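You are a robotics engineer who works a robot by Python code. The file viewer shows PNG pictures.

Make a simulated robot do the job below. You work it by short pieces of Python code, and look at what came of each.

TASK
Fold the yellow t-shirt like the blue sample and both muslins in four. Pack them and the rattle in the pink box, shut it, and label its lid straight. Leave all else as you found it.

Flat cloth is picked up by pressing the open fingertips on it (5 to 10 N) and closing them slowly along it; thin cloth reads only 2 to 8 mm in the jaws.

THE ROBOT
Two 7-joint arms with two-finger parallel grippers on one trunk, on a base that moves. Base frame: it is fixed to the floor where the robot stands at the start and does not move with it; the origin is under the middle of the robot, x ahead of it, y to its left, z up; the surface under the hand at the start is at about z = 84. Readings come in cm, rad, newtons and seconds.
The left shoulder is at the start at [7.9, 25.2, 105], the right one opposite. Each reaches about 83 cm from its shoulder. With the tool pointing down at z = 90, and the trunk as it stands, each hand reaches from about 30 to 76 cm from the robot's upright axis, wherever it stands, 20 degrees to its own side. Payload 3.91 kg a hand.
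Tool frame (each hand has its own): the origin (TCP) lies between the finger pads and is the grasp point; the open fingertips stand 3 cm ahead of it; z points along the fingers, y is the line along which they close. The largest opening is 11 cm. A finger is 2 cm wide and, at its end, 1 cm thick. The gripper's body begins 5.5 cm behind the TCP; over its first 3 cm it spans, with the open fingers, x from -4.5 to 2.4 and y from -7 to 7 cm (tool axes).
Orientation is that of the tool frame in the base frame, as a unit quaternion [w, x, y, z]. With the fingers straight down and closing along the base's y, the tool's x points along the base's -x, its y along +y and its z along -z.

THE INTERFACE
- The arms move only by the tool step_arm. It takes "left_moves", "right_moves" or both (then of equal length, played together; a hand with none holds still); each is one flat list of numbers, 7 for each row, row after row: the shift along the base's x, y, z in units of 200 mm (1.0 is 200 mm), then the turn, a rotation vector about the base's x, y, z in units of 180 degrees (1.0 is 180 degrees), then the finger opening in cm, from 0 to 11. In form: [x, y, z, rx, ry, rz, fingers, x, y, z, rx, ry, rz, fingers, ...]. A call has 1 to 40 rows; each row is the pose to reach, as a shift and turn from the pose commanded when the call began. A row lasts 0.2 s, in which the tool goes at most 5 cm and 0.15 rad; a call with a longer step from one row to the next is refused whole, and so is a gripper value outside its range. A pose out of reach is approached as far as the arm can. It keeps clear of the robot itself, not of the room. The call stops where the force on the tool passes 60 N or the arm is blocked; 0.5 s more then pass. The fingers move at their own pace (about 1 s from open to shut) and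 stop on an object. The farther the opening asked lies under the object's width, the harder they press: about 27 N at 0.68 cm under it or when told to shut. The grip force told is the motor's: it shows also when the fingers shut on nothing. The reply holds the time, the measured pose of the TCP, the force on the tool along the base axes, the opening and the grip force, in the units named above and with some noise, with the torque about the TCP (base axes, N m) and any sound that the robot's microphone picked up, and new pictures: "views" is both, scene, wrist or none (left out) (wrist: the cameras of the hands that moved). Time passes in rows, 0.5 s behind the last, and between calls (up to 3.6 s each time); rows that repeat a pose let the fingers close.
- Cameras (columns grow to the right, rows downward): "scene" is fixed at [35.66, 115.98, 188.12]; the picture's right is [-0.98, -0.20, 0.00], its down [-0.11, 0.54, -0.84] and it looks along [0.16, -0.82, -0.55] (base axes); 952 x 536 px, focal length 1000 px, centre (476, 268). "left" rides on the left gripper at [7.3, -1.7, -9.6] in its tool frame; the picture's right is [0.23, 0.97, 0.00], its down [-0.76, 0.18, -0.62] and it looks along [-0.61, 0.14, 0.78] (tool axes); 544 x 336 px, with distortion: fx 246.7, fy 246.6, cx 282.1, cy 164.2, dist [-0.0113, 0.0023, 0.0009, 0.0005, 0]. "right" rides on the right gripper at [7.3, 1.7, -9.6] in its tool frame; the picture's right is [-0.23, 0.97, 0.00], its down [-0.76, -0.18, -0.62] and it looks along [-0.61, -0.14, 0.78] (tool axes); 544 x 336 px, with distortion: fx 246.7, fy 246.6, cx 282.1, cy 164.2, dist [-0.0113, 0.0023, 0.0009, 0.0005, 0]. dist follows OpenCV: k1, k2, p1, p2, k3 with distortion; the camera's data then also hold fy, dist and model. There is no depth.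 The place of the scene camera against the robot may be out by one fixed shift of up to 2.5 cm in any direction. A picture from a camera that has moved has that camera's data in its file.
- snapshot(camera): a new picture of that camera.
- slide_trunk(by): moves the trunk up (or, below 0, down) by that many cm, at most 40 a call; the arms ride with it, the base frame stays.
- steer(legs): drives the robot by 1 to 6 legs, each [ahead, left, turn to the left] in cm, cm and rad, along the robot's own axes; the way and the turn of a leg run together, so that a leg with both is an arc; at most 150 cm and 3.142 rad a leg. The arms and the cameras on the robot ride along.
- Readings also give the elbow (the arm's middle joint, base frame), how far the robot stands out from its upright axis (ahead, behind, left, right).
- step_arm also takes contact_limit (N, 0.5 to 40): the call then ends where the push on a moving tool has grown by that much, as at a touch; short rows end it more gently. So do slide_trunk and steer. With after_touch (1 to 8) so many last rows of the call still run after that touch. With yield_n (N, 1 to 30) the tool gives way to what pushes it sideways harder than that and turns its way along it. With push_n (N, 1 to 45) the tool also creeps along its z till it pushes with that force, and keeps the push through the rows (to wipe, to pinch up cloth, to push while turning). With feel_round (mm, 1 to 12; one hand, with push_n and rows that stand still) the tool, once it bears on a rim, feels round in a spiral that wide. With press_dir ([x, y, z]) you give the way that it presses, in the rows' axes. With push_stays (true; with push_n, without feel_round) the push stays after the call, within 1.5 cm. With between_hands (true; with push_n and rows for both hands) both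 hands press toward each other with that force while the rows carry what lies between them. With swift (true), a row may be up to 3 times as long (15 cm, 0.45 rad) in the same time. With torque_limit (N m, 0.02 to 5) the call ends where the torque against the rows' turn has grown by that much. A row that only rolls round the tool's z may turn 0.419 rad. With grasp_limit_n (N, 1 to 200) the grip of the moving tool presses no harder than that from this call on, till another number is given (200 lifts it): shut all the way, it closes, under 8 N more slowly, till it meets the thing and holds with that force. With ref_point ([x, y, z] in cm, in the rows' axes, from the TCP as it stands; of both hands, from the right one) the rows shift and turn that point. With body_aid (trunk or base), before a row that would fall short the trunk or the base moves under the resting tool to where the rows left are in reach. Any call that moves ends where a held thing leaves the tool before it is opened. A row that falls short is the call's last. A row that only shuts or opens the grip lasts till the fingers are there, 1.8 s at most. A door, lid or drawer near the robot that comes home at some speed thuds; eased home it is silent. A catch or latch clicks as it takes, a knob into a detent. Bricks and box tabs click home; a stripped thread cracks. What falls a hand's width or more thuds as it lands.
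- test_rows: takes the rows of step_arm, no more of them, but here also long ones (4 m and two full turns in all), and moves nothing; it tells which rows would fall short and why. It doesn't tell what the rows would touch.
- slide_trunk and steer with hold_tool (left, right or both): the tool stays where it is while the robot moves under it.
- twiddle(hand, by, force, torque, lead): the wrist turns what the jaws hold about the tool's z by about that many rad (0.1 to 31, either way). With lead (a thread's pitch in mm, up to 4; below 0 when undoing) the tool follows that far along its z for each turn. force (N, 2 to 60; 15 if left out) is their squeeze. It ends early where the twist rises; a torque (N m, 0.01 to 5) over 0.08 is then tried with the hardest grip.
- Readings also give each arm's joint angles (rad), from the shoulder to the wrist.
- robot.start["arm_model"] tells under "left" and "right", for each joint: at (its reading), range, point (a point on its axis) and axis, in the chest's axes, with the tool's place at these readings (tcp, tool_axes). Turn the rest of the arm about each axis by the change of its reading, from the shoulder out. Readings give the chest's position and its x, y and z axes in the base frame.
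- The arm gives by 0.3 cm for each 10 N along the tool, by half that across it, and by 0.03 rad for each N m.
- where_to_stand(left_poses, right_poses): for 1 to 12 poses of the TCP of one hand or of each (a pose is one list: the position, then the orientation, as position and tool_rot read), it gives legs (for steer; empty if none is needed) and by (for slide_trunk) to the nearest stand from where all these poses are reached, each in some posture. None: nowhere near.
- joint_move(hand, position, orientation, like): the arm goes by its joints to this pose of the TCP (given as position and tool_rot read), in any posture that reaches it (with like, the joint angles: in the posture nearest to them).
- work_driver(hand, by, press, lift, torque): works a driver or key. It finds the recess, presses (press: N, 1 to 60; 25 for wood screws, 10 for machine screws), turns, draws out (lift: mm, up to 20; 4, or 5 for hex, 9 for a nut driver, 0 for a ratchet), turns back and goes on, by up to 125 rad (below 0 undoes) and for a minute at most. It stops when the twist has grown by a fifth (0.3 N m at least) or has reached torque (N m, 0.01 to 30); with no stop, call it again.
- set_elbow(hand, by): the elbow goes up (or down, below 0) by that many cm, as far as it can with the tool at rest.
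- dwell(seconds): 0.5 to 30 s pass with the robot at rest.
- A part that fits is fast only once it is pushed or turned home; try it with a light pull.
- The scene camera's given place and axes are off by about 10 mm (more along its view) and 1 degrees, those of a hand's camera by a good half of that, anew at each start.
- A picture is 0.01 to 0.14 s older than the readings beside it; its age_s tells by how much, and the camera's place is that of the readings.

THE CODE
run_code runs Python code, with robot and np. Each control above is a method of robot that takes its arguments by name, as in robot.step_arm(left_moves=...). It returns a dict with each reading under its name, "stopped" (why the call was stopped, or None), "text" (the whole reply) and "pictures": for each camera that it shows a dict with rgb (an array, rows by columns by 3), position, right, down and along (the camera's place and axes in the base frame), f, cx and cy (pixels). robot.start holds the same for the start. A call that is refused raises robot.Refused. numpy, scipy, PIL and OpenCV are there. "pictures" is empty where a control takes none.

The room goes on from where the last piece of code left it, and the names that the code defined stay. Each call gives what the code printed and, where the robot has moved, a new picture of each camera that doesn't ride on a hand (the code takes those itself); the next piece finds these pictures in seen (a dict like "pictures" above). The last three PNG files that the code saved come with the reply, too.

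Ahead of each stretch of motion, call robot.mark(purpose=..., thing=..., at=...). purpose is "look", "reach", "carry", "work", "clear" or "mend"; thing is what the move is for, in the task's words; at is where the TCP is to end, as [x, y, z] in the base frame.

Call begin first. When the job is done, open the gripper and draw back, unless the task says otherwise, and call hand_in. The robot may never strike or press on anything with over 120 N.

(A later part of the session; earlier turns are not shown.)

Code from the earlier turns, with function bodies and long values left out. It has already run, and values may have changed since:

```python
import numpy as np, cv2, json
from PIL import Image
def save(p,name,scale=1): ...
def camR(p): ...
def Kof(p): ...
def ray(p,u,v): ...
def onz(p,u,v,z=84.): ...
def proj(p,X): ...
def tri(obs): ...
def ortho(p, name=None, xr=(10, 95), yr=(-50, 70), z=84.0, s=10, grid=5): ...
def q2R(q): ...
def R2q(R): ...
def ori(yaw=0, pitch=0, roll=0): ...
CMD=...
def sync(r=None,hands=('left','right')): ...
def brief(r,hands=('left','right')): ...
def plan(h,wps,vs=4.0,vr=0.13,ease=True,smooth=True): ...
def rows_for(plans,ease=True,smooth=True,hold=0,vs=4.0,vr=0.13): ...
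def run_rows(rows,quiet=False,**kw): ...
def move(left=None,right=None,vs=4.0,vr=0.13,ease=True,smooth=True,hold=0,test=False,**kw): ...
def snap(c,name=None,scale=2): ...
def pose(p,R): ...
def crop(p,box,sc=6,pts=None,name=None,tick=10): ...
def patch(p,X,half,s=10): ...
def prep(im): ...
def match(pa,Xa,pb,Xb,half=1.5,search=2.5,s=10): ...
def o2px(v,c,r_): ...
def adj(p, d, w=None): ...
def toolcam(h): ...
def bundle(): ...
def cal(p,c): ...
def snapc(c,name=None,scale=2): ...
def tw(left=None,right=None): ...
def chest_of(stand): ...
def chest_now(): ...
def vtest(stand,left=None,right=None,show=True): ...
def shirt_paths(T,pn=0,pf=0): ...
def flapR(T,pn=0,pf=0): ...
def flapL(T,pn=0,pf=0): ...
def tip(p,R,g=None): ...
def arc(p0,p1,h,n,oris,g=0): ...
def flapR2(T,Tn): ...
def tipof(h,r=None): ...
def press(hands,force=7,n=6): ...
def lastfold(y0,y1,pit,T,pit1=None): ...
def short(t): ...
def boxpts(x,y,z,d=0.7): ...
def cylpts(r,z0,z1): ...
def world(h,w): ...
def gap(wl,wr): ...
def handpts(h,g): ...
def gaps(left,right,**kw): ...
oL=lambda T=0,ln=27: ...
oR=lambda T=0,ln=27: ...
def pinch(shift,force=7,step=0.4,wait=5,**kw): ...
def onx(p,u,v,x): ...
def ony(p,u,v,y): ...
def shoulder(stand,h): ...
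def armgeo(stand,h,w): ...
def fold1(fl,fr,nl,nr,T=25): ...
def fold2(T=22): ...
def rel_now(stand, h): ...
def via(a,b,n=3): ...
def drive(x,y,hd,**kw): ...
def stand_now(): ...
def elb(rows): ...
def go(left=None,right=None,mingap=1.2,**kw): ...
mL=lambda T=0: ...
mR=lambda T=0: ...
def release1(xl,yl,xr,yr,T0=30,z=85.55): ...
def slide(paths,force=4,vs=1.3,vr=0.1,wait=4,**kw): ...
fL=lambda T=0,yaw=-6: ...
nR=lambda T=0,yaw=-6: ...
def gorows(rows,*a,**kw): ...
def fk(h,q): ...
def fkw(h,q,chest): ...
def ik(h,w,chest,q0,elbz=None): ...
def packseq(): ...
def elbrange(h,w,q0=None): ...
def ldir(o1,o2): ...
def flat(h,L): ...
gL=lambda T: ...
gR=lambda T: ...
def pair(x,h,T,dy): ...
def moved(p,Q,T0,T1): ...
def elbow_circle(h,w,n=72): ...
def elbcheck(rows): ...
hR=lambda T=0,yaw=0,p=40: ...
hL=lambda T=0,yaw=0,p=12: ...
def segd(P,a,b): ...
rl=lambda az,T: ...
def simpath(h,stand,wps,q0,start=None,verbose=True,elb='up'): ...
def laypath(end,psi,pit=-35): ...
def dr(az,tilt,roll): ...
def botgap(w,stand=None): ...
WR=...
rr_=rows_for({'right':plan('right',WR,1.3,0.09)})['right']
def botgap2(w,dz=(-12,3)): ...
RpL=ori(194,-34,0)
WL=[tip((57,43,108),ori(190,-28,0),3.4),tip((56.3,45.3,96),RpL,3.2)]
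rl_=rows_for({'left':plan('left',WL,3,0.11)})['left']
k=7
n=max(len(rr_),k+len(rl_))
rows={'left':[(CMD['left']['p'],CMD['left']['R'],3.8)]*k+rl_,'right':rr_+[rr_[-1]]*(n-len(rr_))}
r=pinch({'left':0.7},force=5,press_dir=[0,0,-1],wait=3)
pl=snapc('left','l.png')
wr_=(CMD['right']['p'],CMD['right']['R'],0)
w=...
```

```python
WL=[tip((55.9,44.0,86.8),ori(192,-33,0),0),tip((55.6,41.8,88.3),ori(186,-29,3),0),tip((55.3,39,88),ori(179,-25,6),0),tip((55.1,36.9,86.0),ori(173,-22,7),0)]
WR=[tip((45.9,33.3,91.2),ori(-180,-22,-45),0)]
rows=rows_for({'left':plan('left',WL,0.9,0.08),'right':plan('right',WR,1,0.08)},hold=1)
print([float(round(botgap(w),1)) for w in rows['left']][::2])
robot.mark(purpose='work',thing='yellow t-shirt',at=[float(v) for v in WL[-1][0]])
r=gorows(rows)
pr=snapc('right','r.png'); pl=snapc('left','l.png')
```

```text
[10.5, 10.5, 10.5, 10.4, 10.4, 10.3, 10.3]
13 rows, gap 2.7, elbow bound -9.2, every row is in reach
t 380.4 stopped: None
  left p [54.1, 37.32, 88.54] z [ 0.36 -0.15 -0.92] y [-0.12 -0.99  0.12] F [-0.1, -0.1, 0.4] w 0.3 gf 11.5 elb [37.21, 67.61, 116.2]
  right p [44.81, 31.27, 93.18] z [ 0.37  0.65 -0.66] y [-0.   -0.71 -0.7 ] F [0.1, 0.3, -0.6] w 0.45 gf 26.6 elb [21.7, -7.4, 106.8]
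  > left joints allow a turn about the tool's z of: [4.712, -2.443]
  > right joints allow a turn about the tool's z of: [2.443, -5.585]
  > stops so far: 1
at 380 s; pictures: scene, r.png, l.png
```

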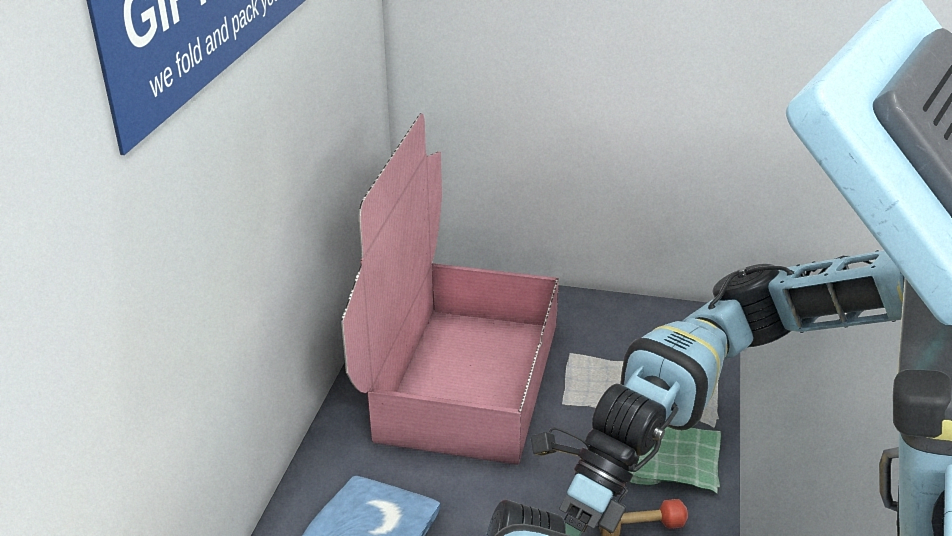

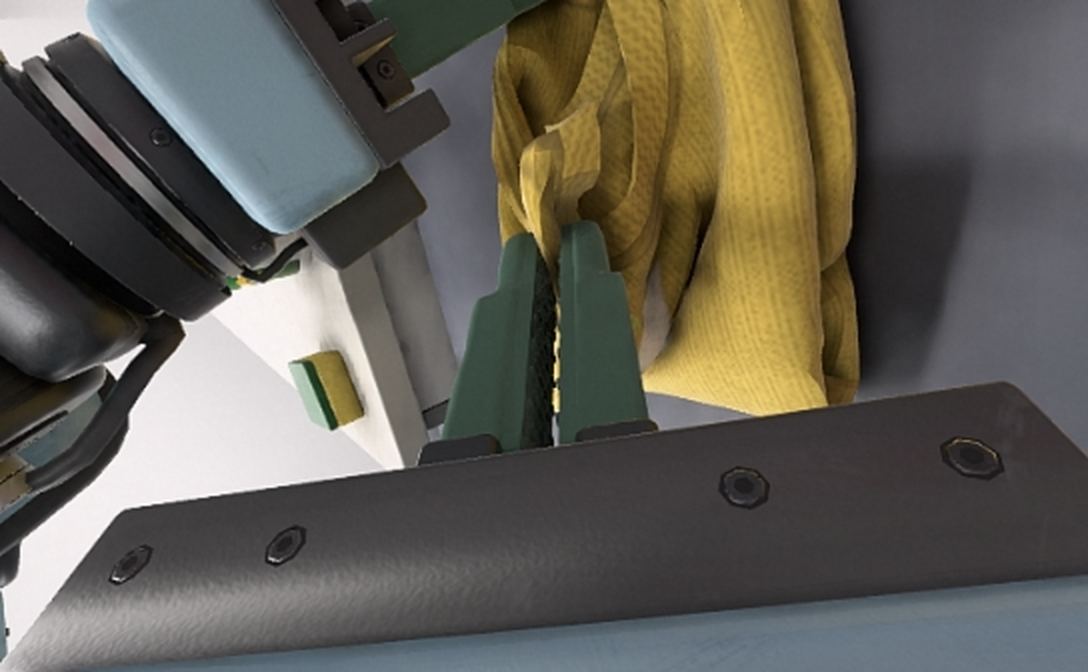

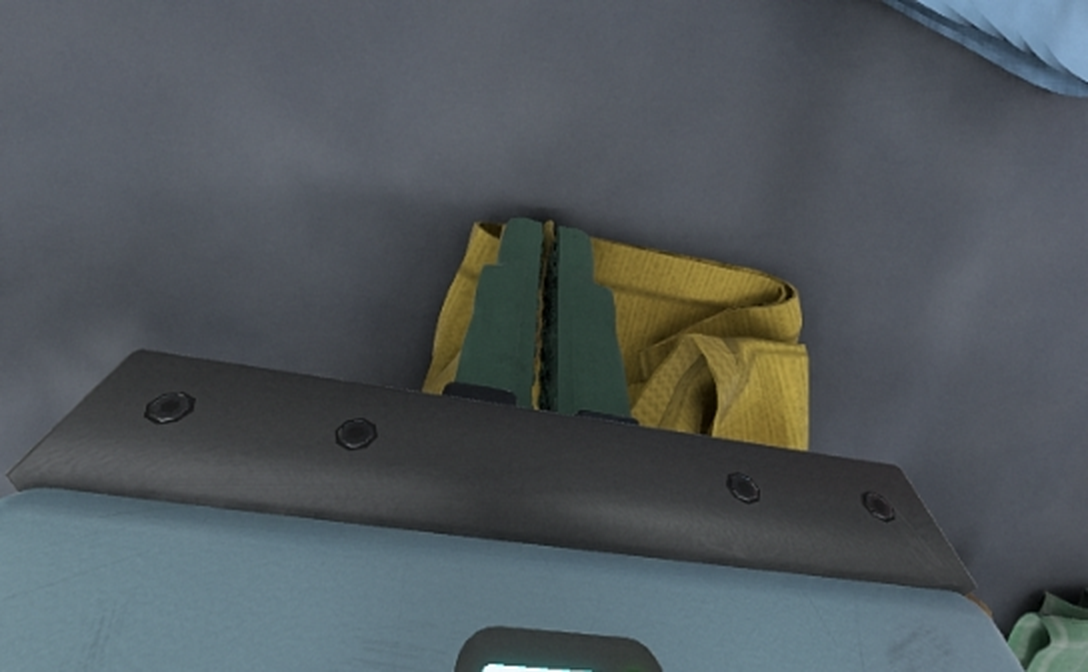

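```python
ortho(pl,'o.png',xr=(42,60),yr=(24,46),z=85.2,s=40,grid=2);
```

```text
at 380 s; pictures: o.png
```

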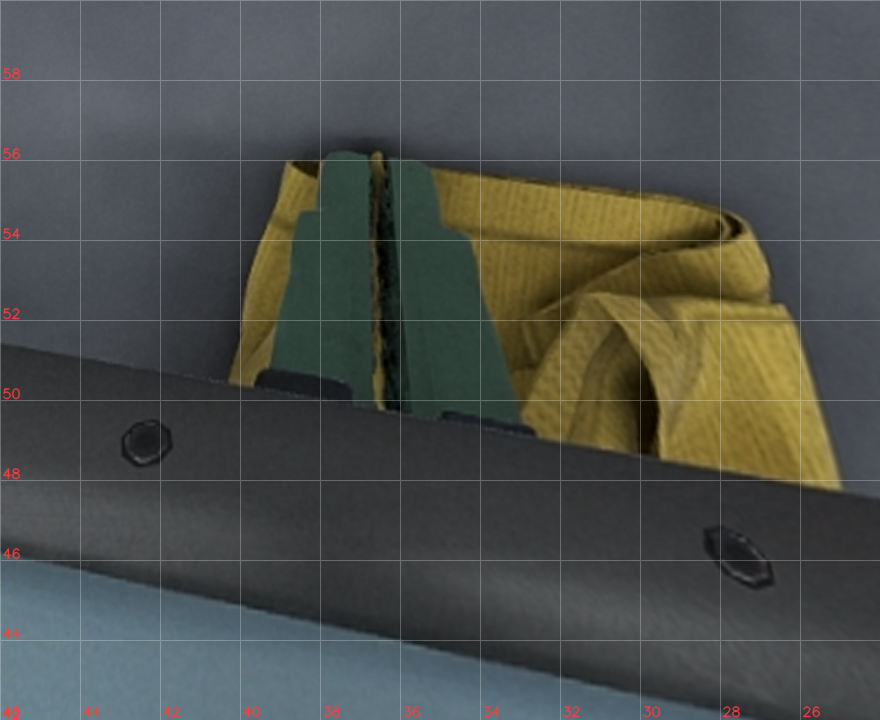

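```python
c=CMD['left'];R_=c['R'];t0=c['p']+3*R_.apply([0,0,1])
WL=[tip(t0+[0,-0.3,0],R_,1.4),tip(t0+[0,-0.6,1.0],R_,2.4),tip(t0+[0.5,0.3,4],R_,2.8),tip((58,41,97),ori(176,-15,3),5),tip((60,43,106),ori(178,-8,0),6)]
ra=rows_for({'left':plan('left',WL[:3],0.9,0.1)},ease=False)['left']
sv=dict(CMD['left']);CMD['left'].update(p=ra[-1][0],R=ra[-1][1],g=ra[-1][2]);rb=rows_for({'left':plan('left',WL[3:],3.2,0.1)})['left'];CMD['left'].update(sv)
rows={'left':[(c['p'],R_,1.2)]*2+ra+rb}
print([float(round(botgap(w),1)) for w in rows['left']][::2])
robot.mark(purpose='clear',thing='yellow t-shirt',at=[float(v) for v in WL[-1][0]])
r=gorows(rows)
pr=snapc('right','r.png'); pl=snapc('left','l.png')
ortho(pl,'o.png',xr=(34,60),yr=(20,48),z=85.5,s=30,grid=2);
```

```text
[10.2, 10.3, 10.3, 10.2, 10.0, 9.4, 9.3, 9.7]
15 rows, gap 2.5, elbow bound -9.2, every row is in reach
t 384.3 stopped: None
  left p [59.58, 43.05, 108.84] z [ 0.14 -0.   -0.99] y [-0.03 -1.   -0.  ] F [-0.2, -0.2, 0.2] w 6.1 gf 0.0 elb [38.2, 67.5, 126.62]
  > left joints allow a turn about the tool's z of: [3.84, -1.92]
  > stops so far: 1
at 384 s; pictures: scene, r.png, l.png, o.png
```

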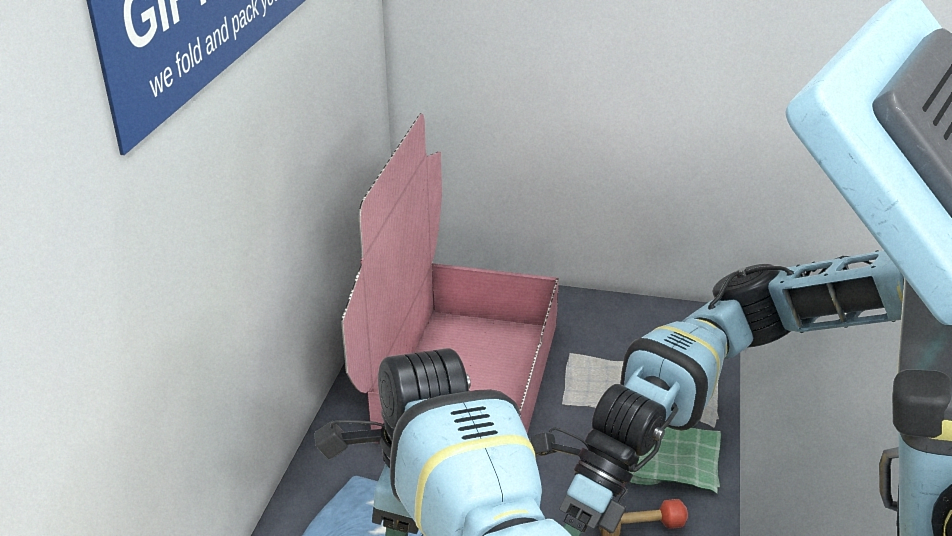

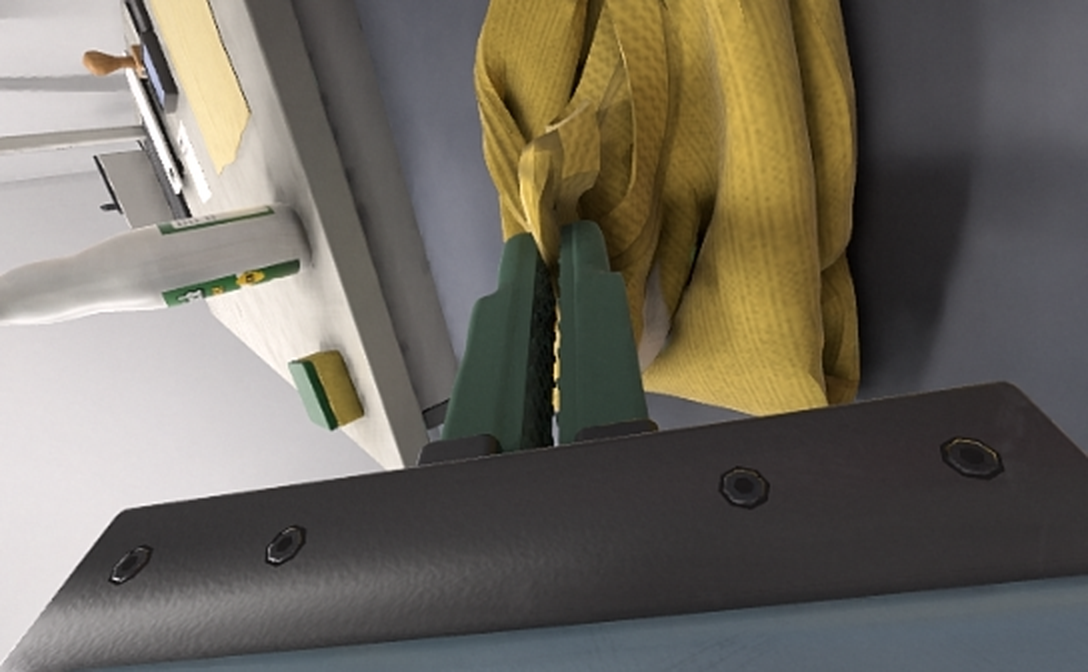

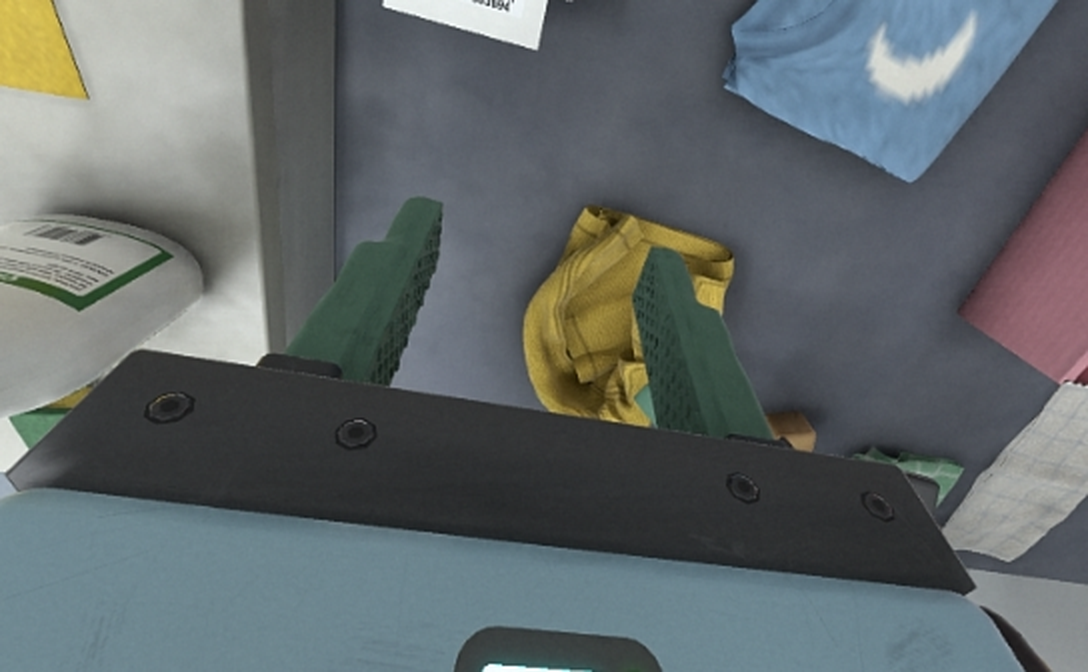

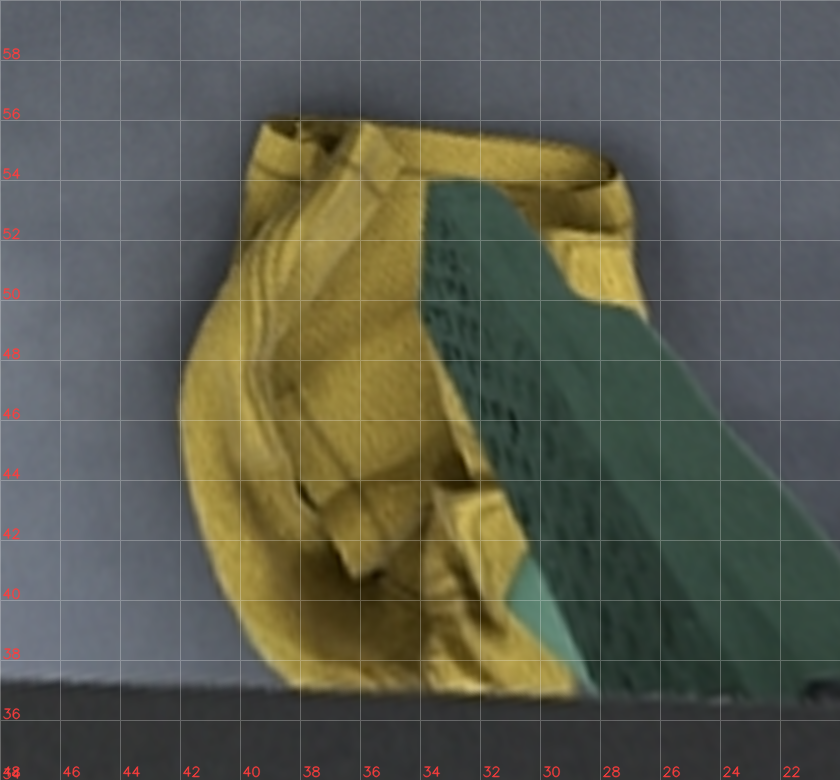

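```python
WR=[tip((47.3,35.5,91.4),ori(-182,-22,-30),0),tip((49.3,38,90.2),ori(-184,-20,-12),0),tip((50.8,38.7,88.0),ori(-186,-18,0),0),tip((51.3,38.4,86.3),ori(-186,-18,6),0)]
robot.mark(purpose='work',thing='yellow t-shirt',at=[float(v) for v in WR[-1][0]])
r=go(right=WR,vs=1.2,vr=0.1,hold=1)
pr=snapc('right','r.png'); pl=snapc('left','l.png')
ortho(pr,'o.png',xr=(34,60),yr=(20,48),z=85.8,s=30,grid=2);
```

```text
12 rows, gap 3.1, elbow bound -8.3, right: row 10, 11, 12 (row 10: the arm would meet the robot's body; short by 0.7 cm and 0.052 rad; the last pose is in reach with the trunk moved by -5.0 cm; with body_aid the robot looks for a place from which the rows are in reach)
NOT MOVED
Traceback (most recent call last):
  File "code183", line 4, in <module>
    r=go(right=WR,vs=1.2,vr=0.1,hold=1)
  File "code43", line 9, in go
    return gorows(rows_for(plans,hold=kw.pop('hold',0)),mingap,**{k:v for k,v in kw.items() if k not in('vs','vr')})
  File "code56", line 5, in gorows
    if r is None and not kw.get('dry'): raise RuntimeError('not moved')
                                        ^^^^^^^^^^^^^^^^^^^^^^^^^^^^^^^
RuntimeError: not moved
at 384 s; pictures: scene
```

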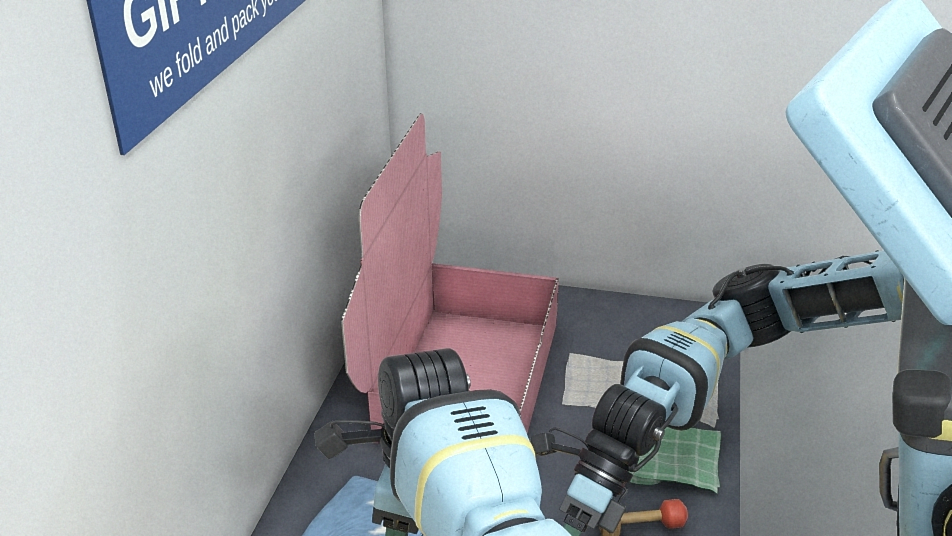

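```python
WR=[tip((47.3,35.5,91.4),ori(-182,-22,-30),0),tip((49.3,38,90.2),ori(-184,-20,-14),0),tip((50.8,38.7,88.0),ori(-186,-19,-5),0),tip((51.3,38.3,86.2),ori(-186,-19,-2),0)]
r=go(right=WR,vs=1.2,vr=0.1,hold=1)
pr=snapc('right','r.png'); pl=snapc('left','l.png')
ortho(pr,'o.png',xr=(34,60),yr=(20,48),z=85.8,s=30,grid=2);
```

```text
12 rows, gap 4.2, elbow bound -8.3, every row is in reach
t 387.1 stopped: None
  right p [50.31, 38.26, 89.1] z [ 0.33 -0.01 -0.94] y [-0.11 -0.99 -0.03] F [-0.2, 0.1, 0.5] w 0.45 gf 27.1 elb [27.7, 12.8, 112.29]
  > right joints allow a turn about the tool's z of: [1.745, -3.84]
  > stops so far: 1
at 387 s; pictures: scene, r.png, l.png, o.png
```

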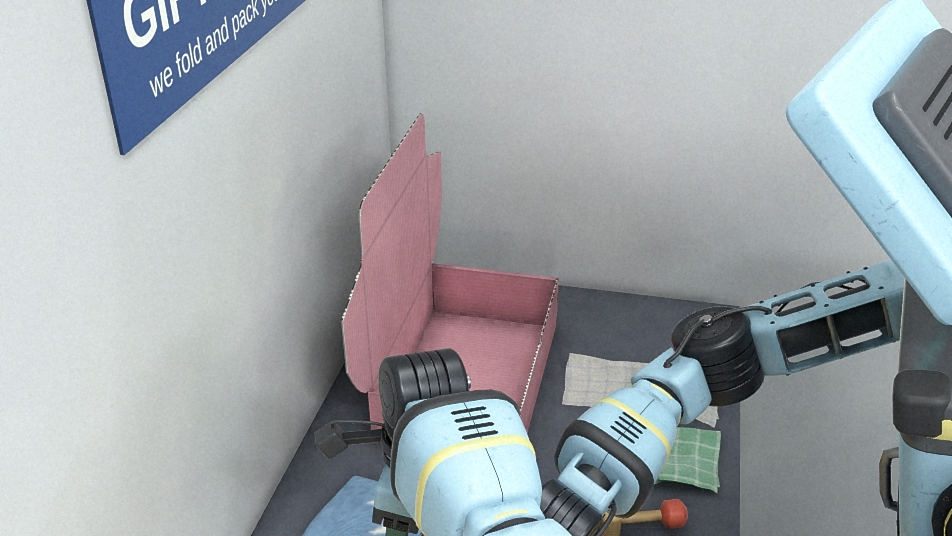

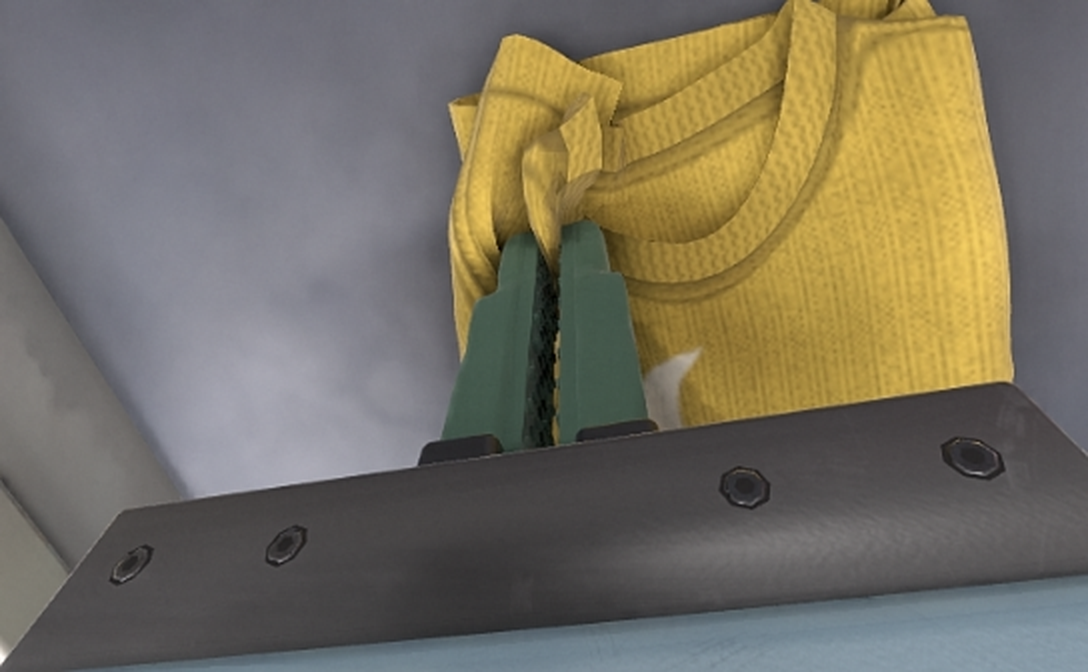

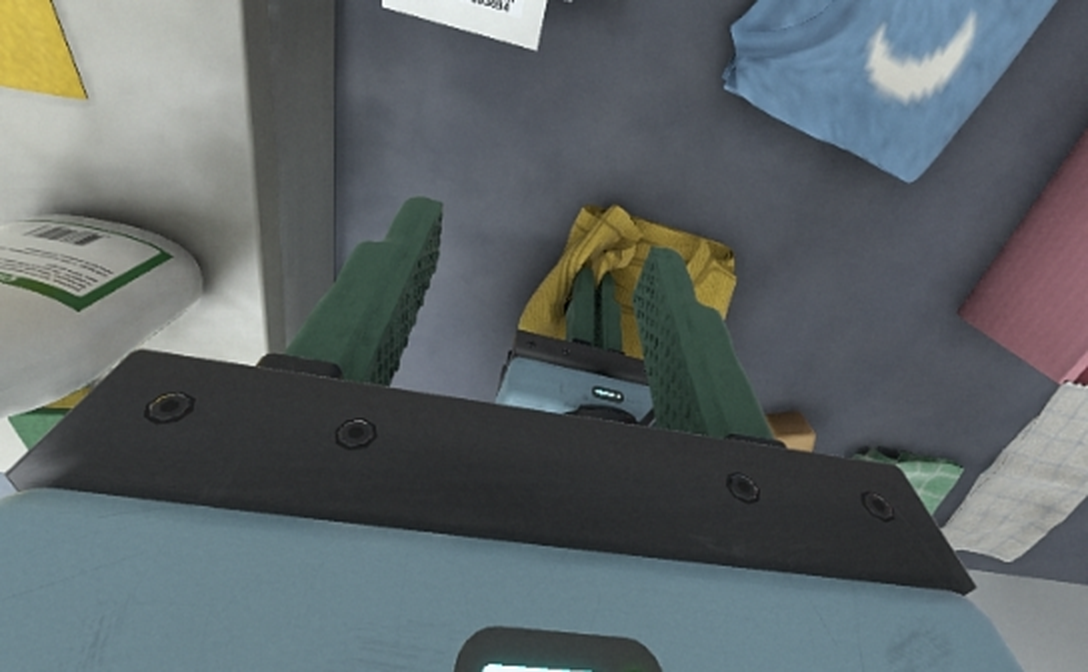

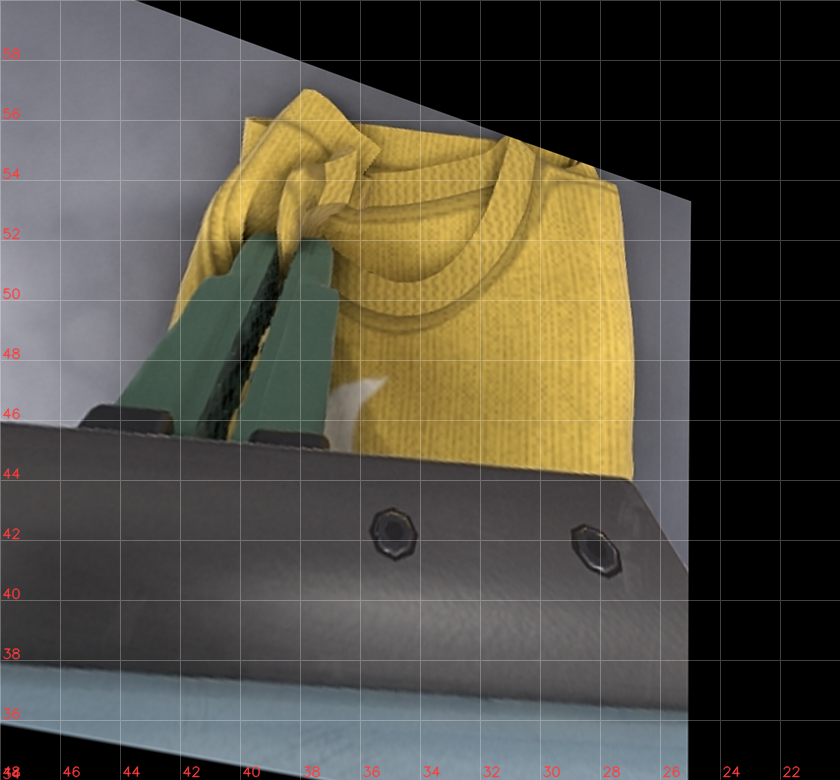

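```python
c=CMD['right'];R_=c['R'];t0=c['p']+3*R_.apply([0,0,1])
WR=[tip(t0+[0,0.2,0.5],R_,1.6),tip(t0+[0,0.5,1.7],R_,2.8),tip(t0+[-0.3,0.3,4],ori(-186,-19,-5),3.6),tip((47,30,99),ori(-184,-12,-14),6)]
ra=rows_for({'right':plan('right',WR[:3],0.9,0.1)},ease=False)['right']
def chain(h,*segs):
    sv=dict(CMD[h]);L=[]
    for wps,vs,vr,ease in segs:
        L+=rows_for({h:plan(h,wps,vs,vr)},ease=ease)[h];CMD[h].update(p=L[-1][0],R=L[-1][1],g=L[-1][2])
    CMD[h].update(sv);return L
rows={'right':[(c['p'],R_,1.3)]*2+chain('right',(WR[:3],0.9,0.1,False),(WR[3:],3,0.1,True))}
robot.mark(purpose='clear',thing='yellow t-shirt',at=[float(v) for v in WR[-1][0]])
r=gorows(rows)
pr=snapc('right','r.png'); pl=snapc('left','l.png')
Image.fromarray(np.hstack([ortho(p,None,xr=(34,60),yr=(22,46),z=86,s=30,grid=2) for p in(pl,pr)])).save('o.png')
```

```text
13 rows, gap 3.4, elbow bound -3.7, every row is in reach
t 395.3 stopped: None
  right p [46.3, 29.29, 101.87] z [ 0.22  0.21 -0.95] y [-0.07 -0.97 -0.23] F [0.0, -0.1, -0.4] w 6.05 gf 0.0 elb [28.13, -2.01, 115.91]
  > right joints allow a turn about the tool's z of: [2.269, -4.363]
  > stops so far: 1
at 395 s; pictures: scene, r.png, l.png, o.png
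```

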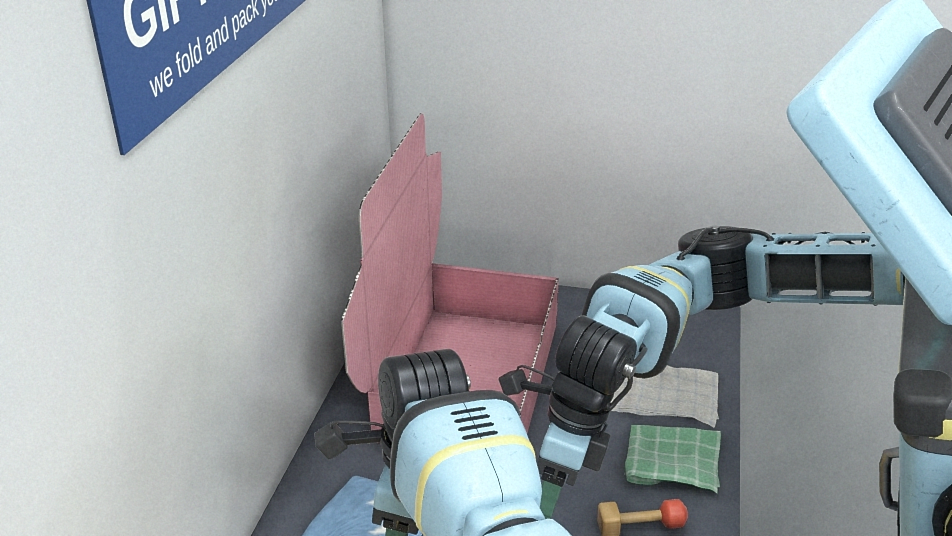

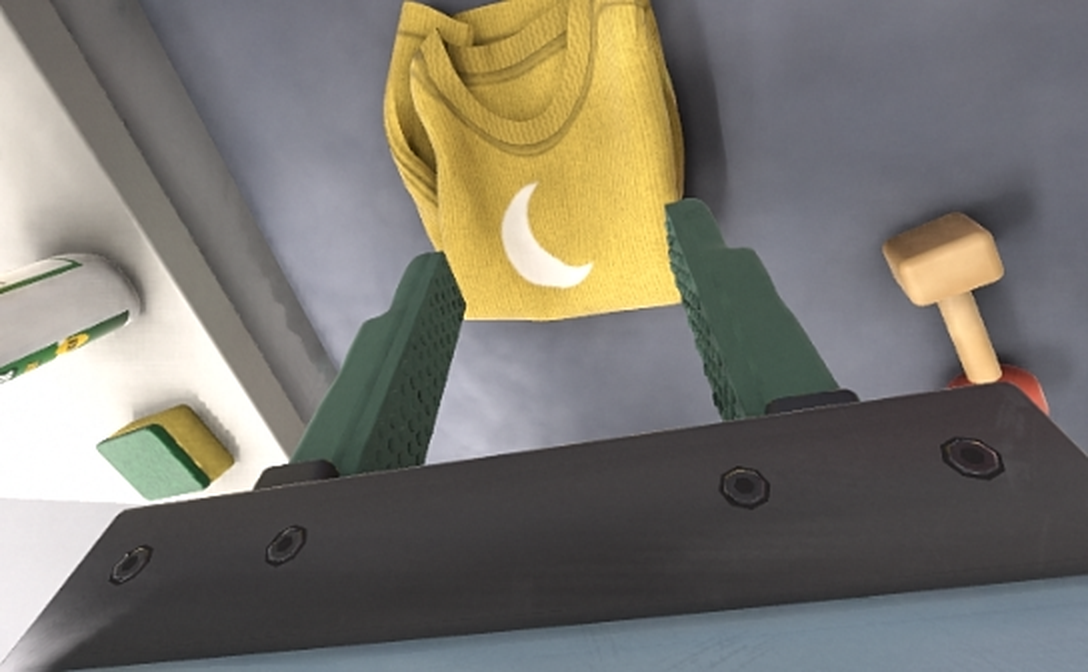

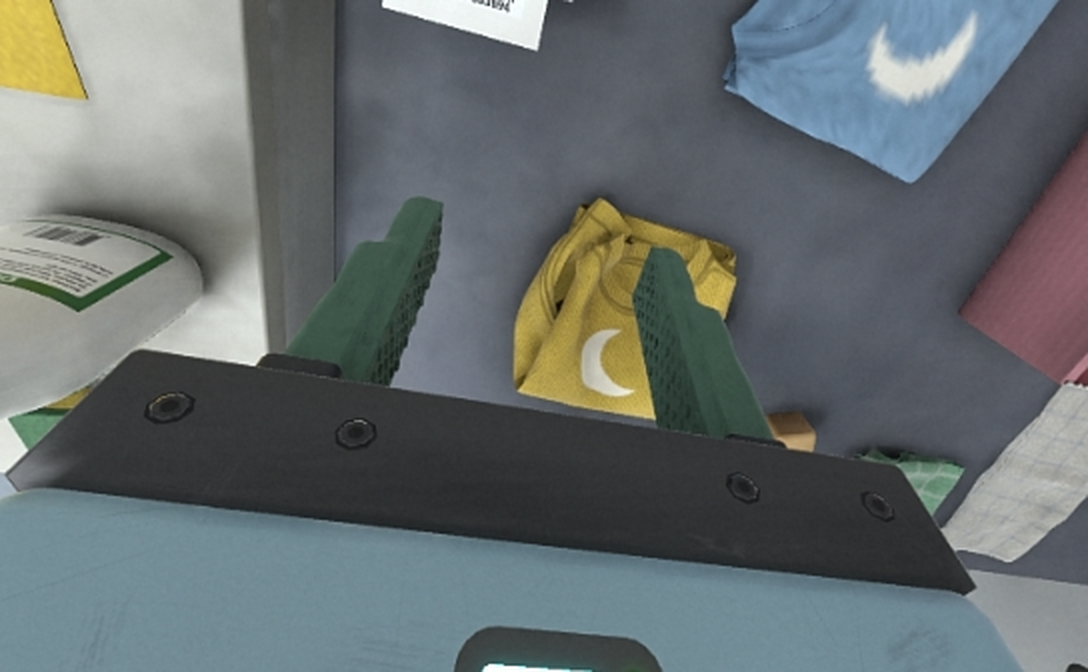

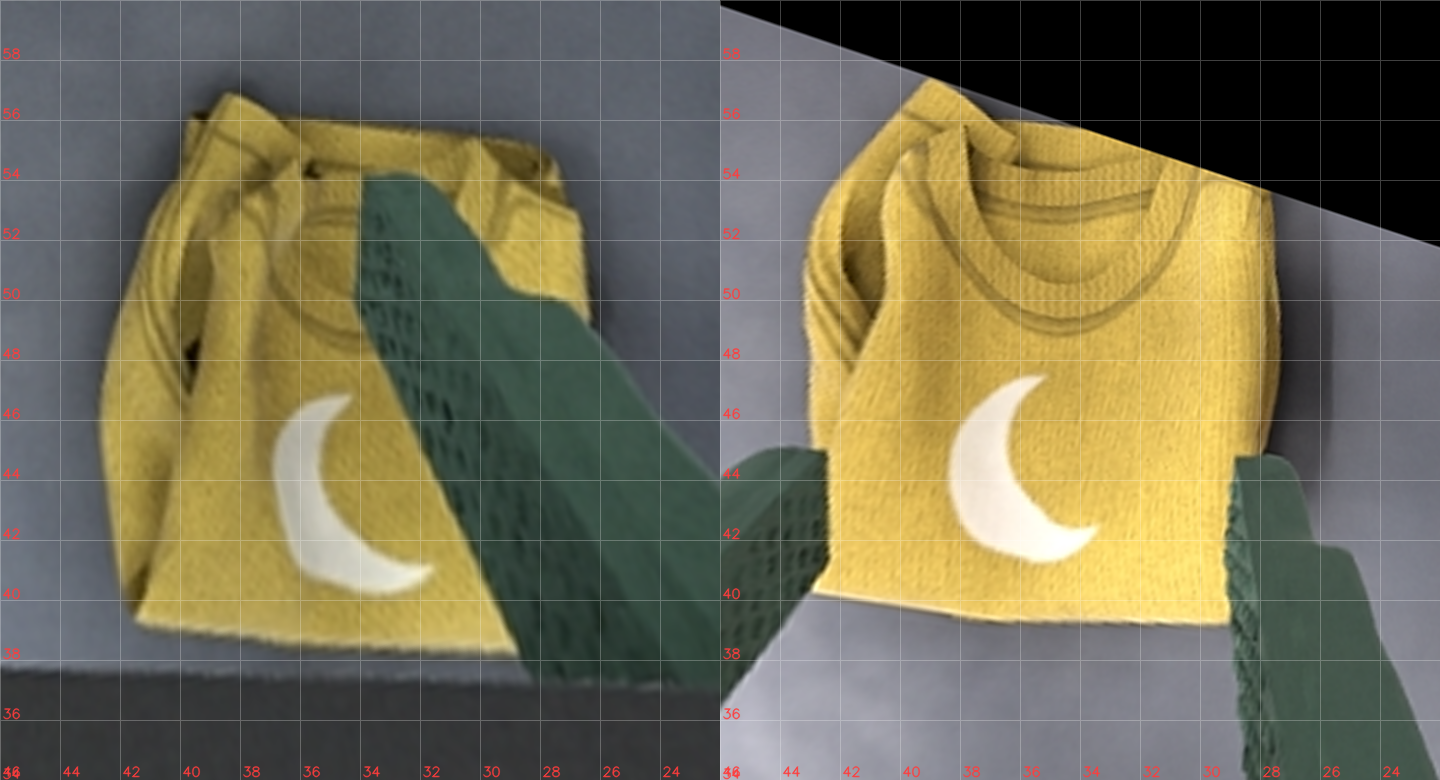

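```python
SH_L,SH_R=pl,pr
robot.mark(purpose='reach',thing='grey muslin',at=[40.9,3.0,101.9])
r=drive(0,24.3,-35)
ps=snapc('scene','s.png'); pr=snapc('right','r.png'); pl=snapc('left','l.png')
```

```text
t 397.3 stopped: None
  left p [58.77, 10.93, 108.74] z [ 0.13 -0.06 -0.99] y [-0.43 -0.9  -0.  ] F [-0.2, -0.1, 0.1] w 6.1 gf 0.1 elb [48.79, 41.9, 126.61]
  right p [41.15, 3.58, 101.87] z [ 0.29  0.11 -0.95] y [-0.45 -0.86 -0.23] F [-0.2, -0.1, 0.1] w 6.05 gf 0.1 elb [12.11, -17.89, 115.9]
  > stops so far: 1
[-0.24, 24.23, -0.595] [64.0, 28.0, 49.0, 34.0]
at 397 s; pictures: scene, s.png, r.png, l.png
```

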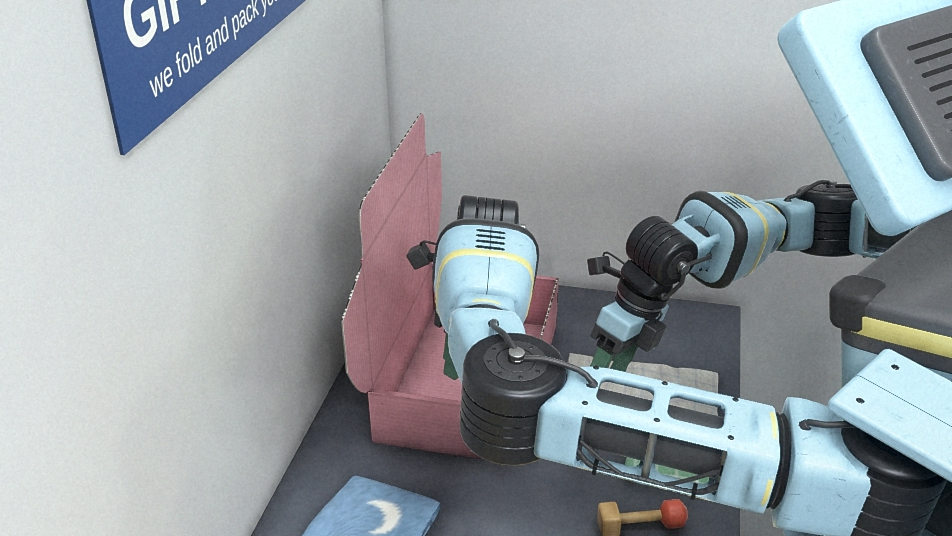

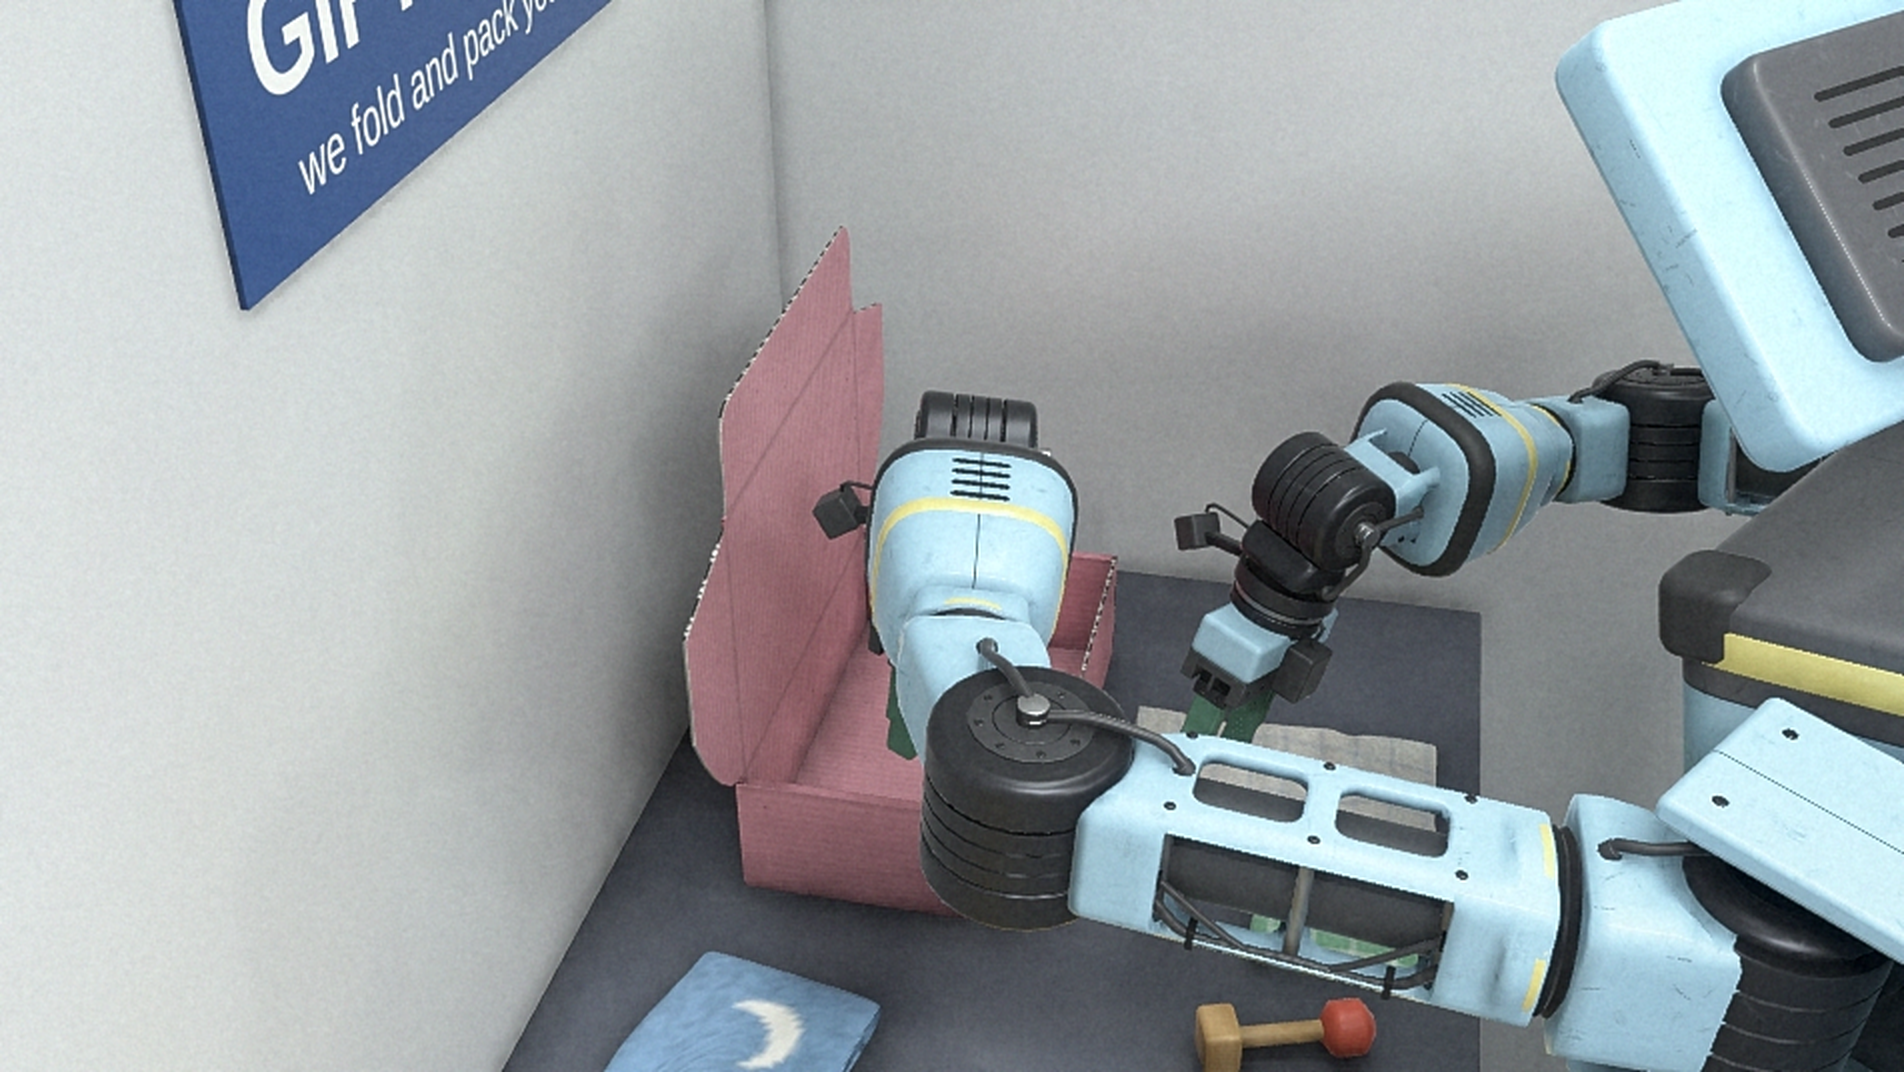

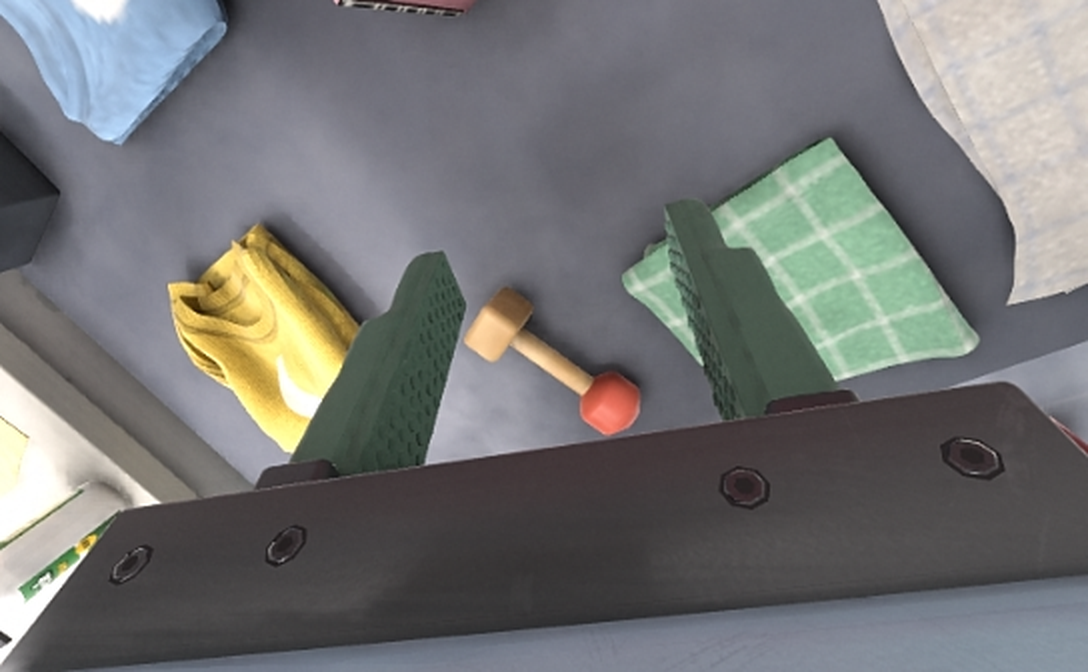

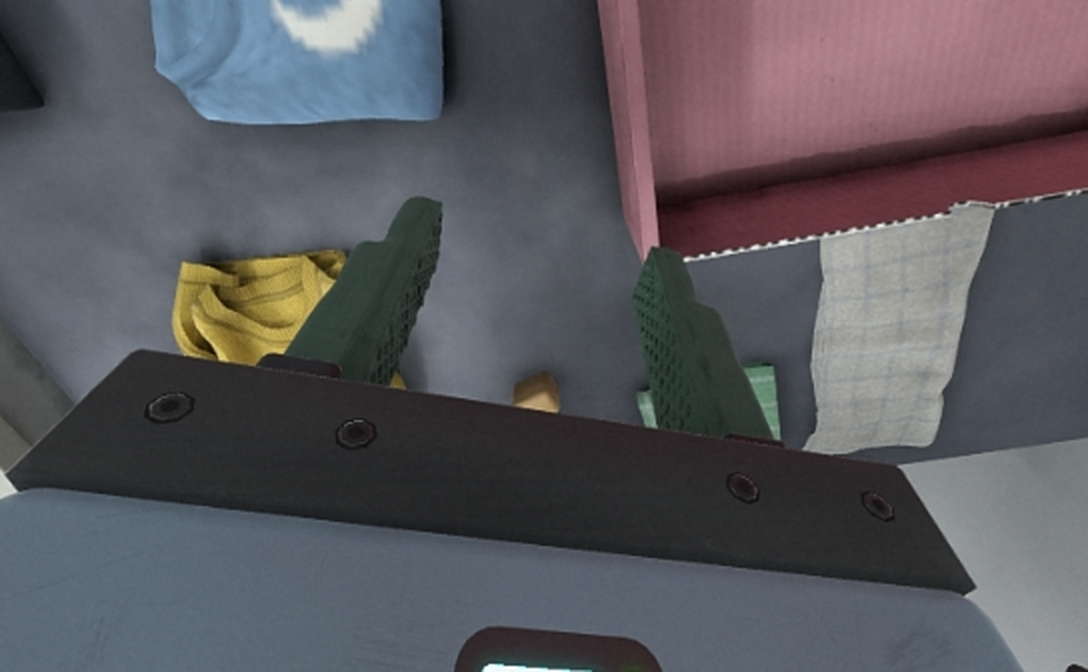

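```python
PP=14
WR=[tip((39,-10,97),ori(-245,4,-4),5),tip((36.3,-18.6,92.5),gR(0),4.4)]
WL=[tip((53,9,105),ori(85,0,0),5),tip((45,4,101),ori(-5,5,0),4.6),tip((38.5,-4,96.5),ori(-70,11,0),4.4),tip((36.3,-9.8,92.5),gL(0),4.4)]
rr_=rows_for({'right':plan('right',WR,2.5,0.1)})['right'];rl_=rows_for({'left':plan('left',WL,4,0.14)})['left']
rows={'left':rl_,'right':rr_+[rr_[-1]]*(len(rl_)-len(rr_))}
print([float(round(gap(a,b),1)) for a,b in zip(rows['left'],rows['right'])][::2]);elbcheck(rows)
gorows(rows,dry=True)
ortho(pr,'o.png',xr=(22,50),yr=(-22,10),z=84.4,s=30,grid=2);
```

```text
[10.1, 11.2, 12.6, 13.7, 15.3, 16.1, 18.3, 17.5, 17.2, 18.0, 16.8, 15.3, 13.4, 11.9, 10.3, 7.3, 4.6]
left 
  0: low 107 up 141 j5 -0.88 j6 0.95 j7 0.72 e0.0 d52
  5: low 107 up 141 j5 -0.78 j6 0.97 j7 0.03 e0.0 d51
  9: low 106 up 142 j5 -0.73 j6 1.00 j7 -0.48 e0.0 d51
  14: low 105 up 142 j5 -0.76 j6 0.92 j7 -1.04 e0.0 d50
  18: low 103 up 142 j5 -0.78 j6 0.84 j7 -1.48 e0.0 d49
  23: low 101 up 142 j5 -0.81 j6 0.68 j7 -2.02 e0.0 d48
  27: low 101 up 141 j5 -0.77 j6 0.56 j7 -2.52 e0.0 d49
  32: low 102 up 130 j5 -1.11 j6 0.71 j7 -3.00 e0.0 d54
right 
  0: low 101 up 142 j5 -0.49 j6 0.42 j7 0.86 e0.0 d49
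  5: low 103 up 138 j5 -0.58 j6 0.73 j7 1.14 e0.0 d52
  9: low 104 up 135 j5 -0.56 j6 0.88 j7 1.29 e0.0 d55
  14: low 104 up 131 j5 -0.50 j6 0.93 j7 1.40 e0.0 d57
  18: low 104 up 131 j5 -0.50 j6 0.93 j7 1.40 e0.0 d57
  23: low 104 up 131 j5 -0.50 j6 0.93 j7 1.40 e0.0 d57
  27: low 104 up 131 j5 -0.50 j6 0.93 j7 1.40 e0.0 d57
  32: low 104 up 131 j5 -0.50 j6 0.93 j7 1.40 e0.0 d57
33 rows, gap 4.6, elbow bound -27.4, every row is in reach
NOT MOVED
at 397 s; pictures: scene, o.png
```

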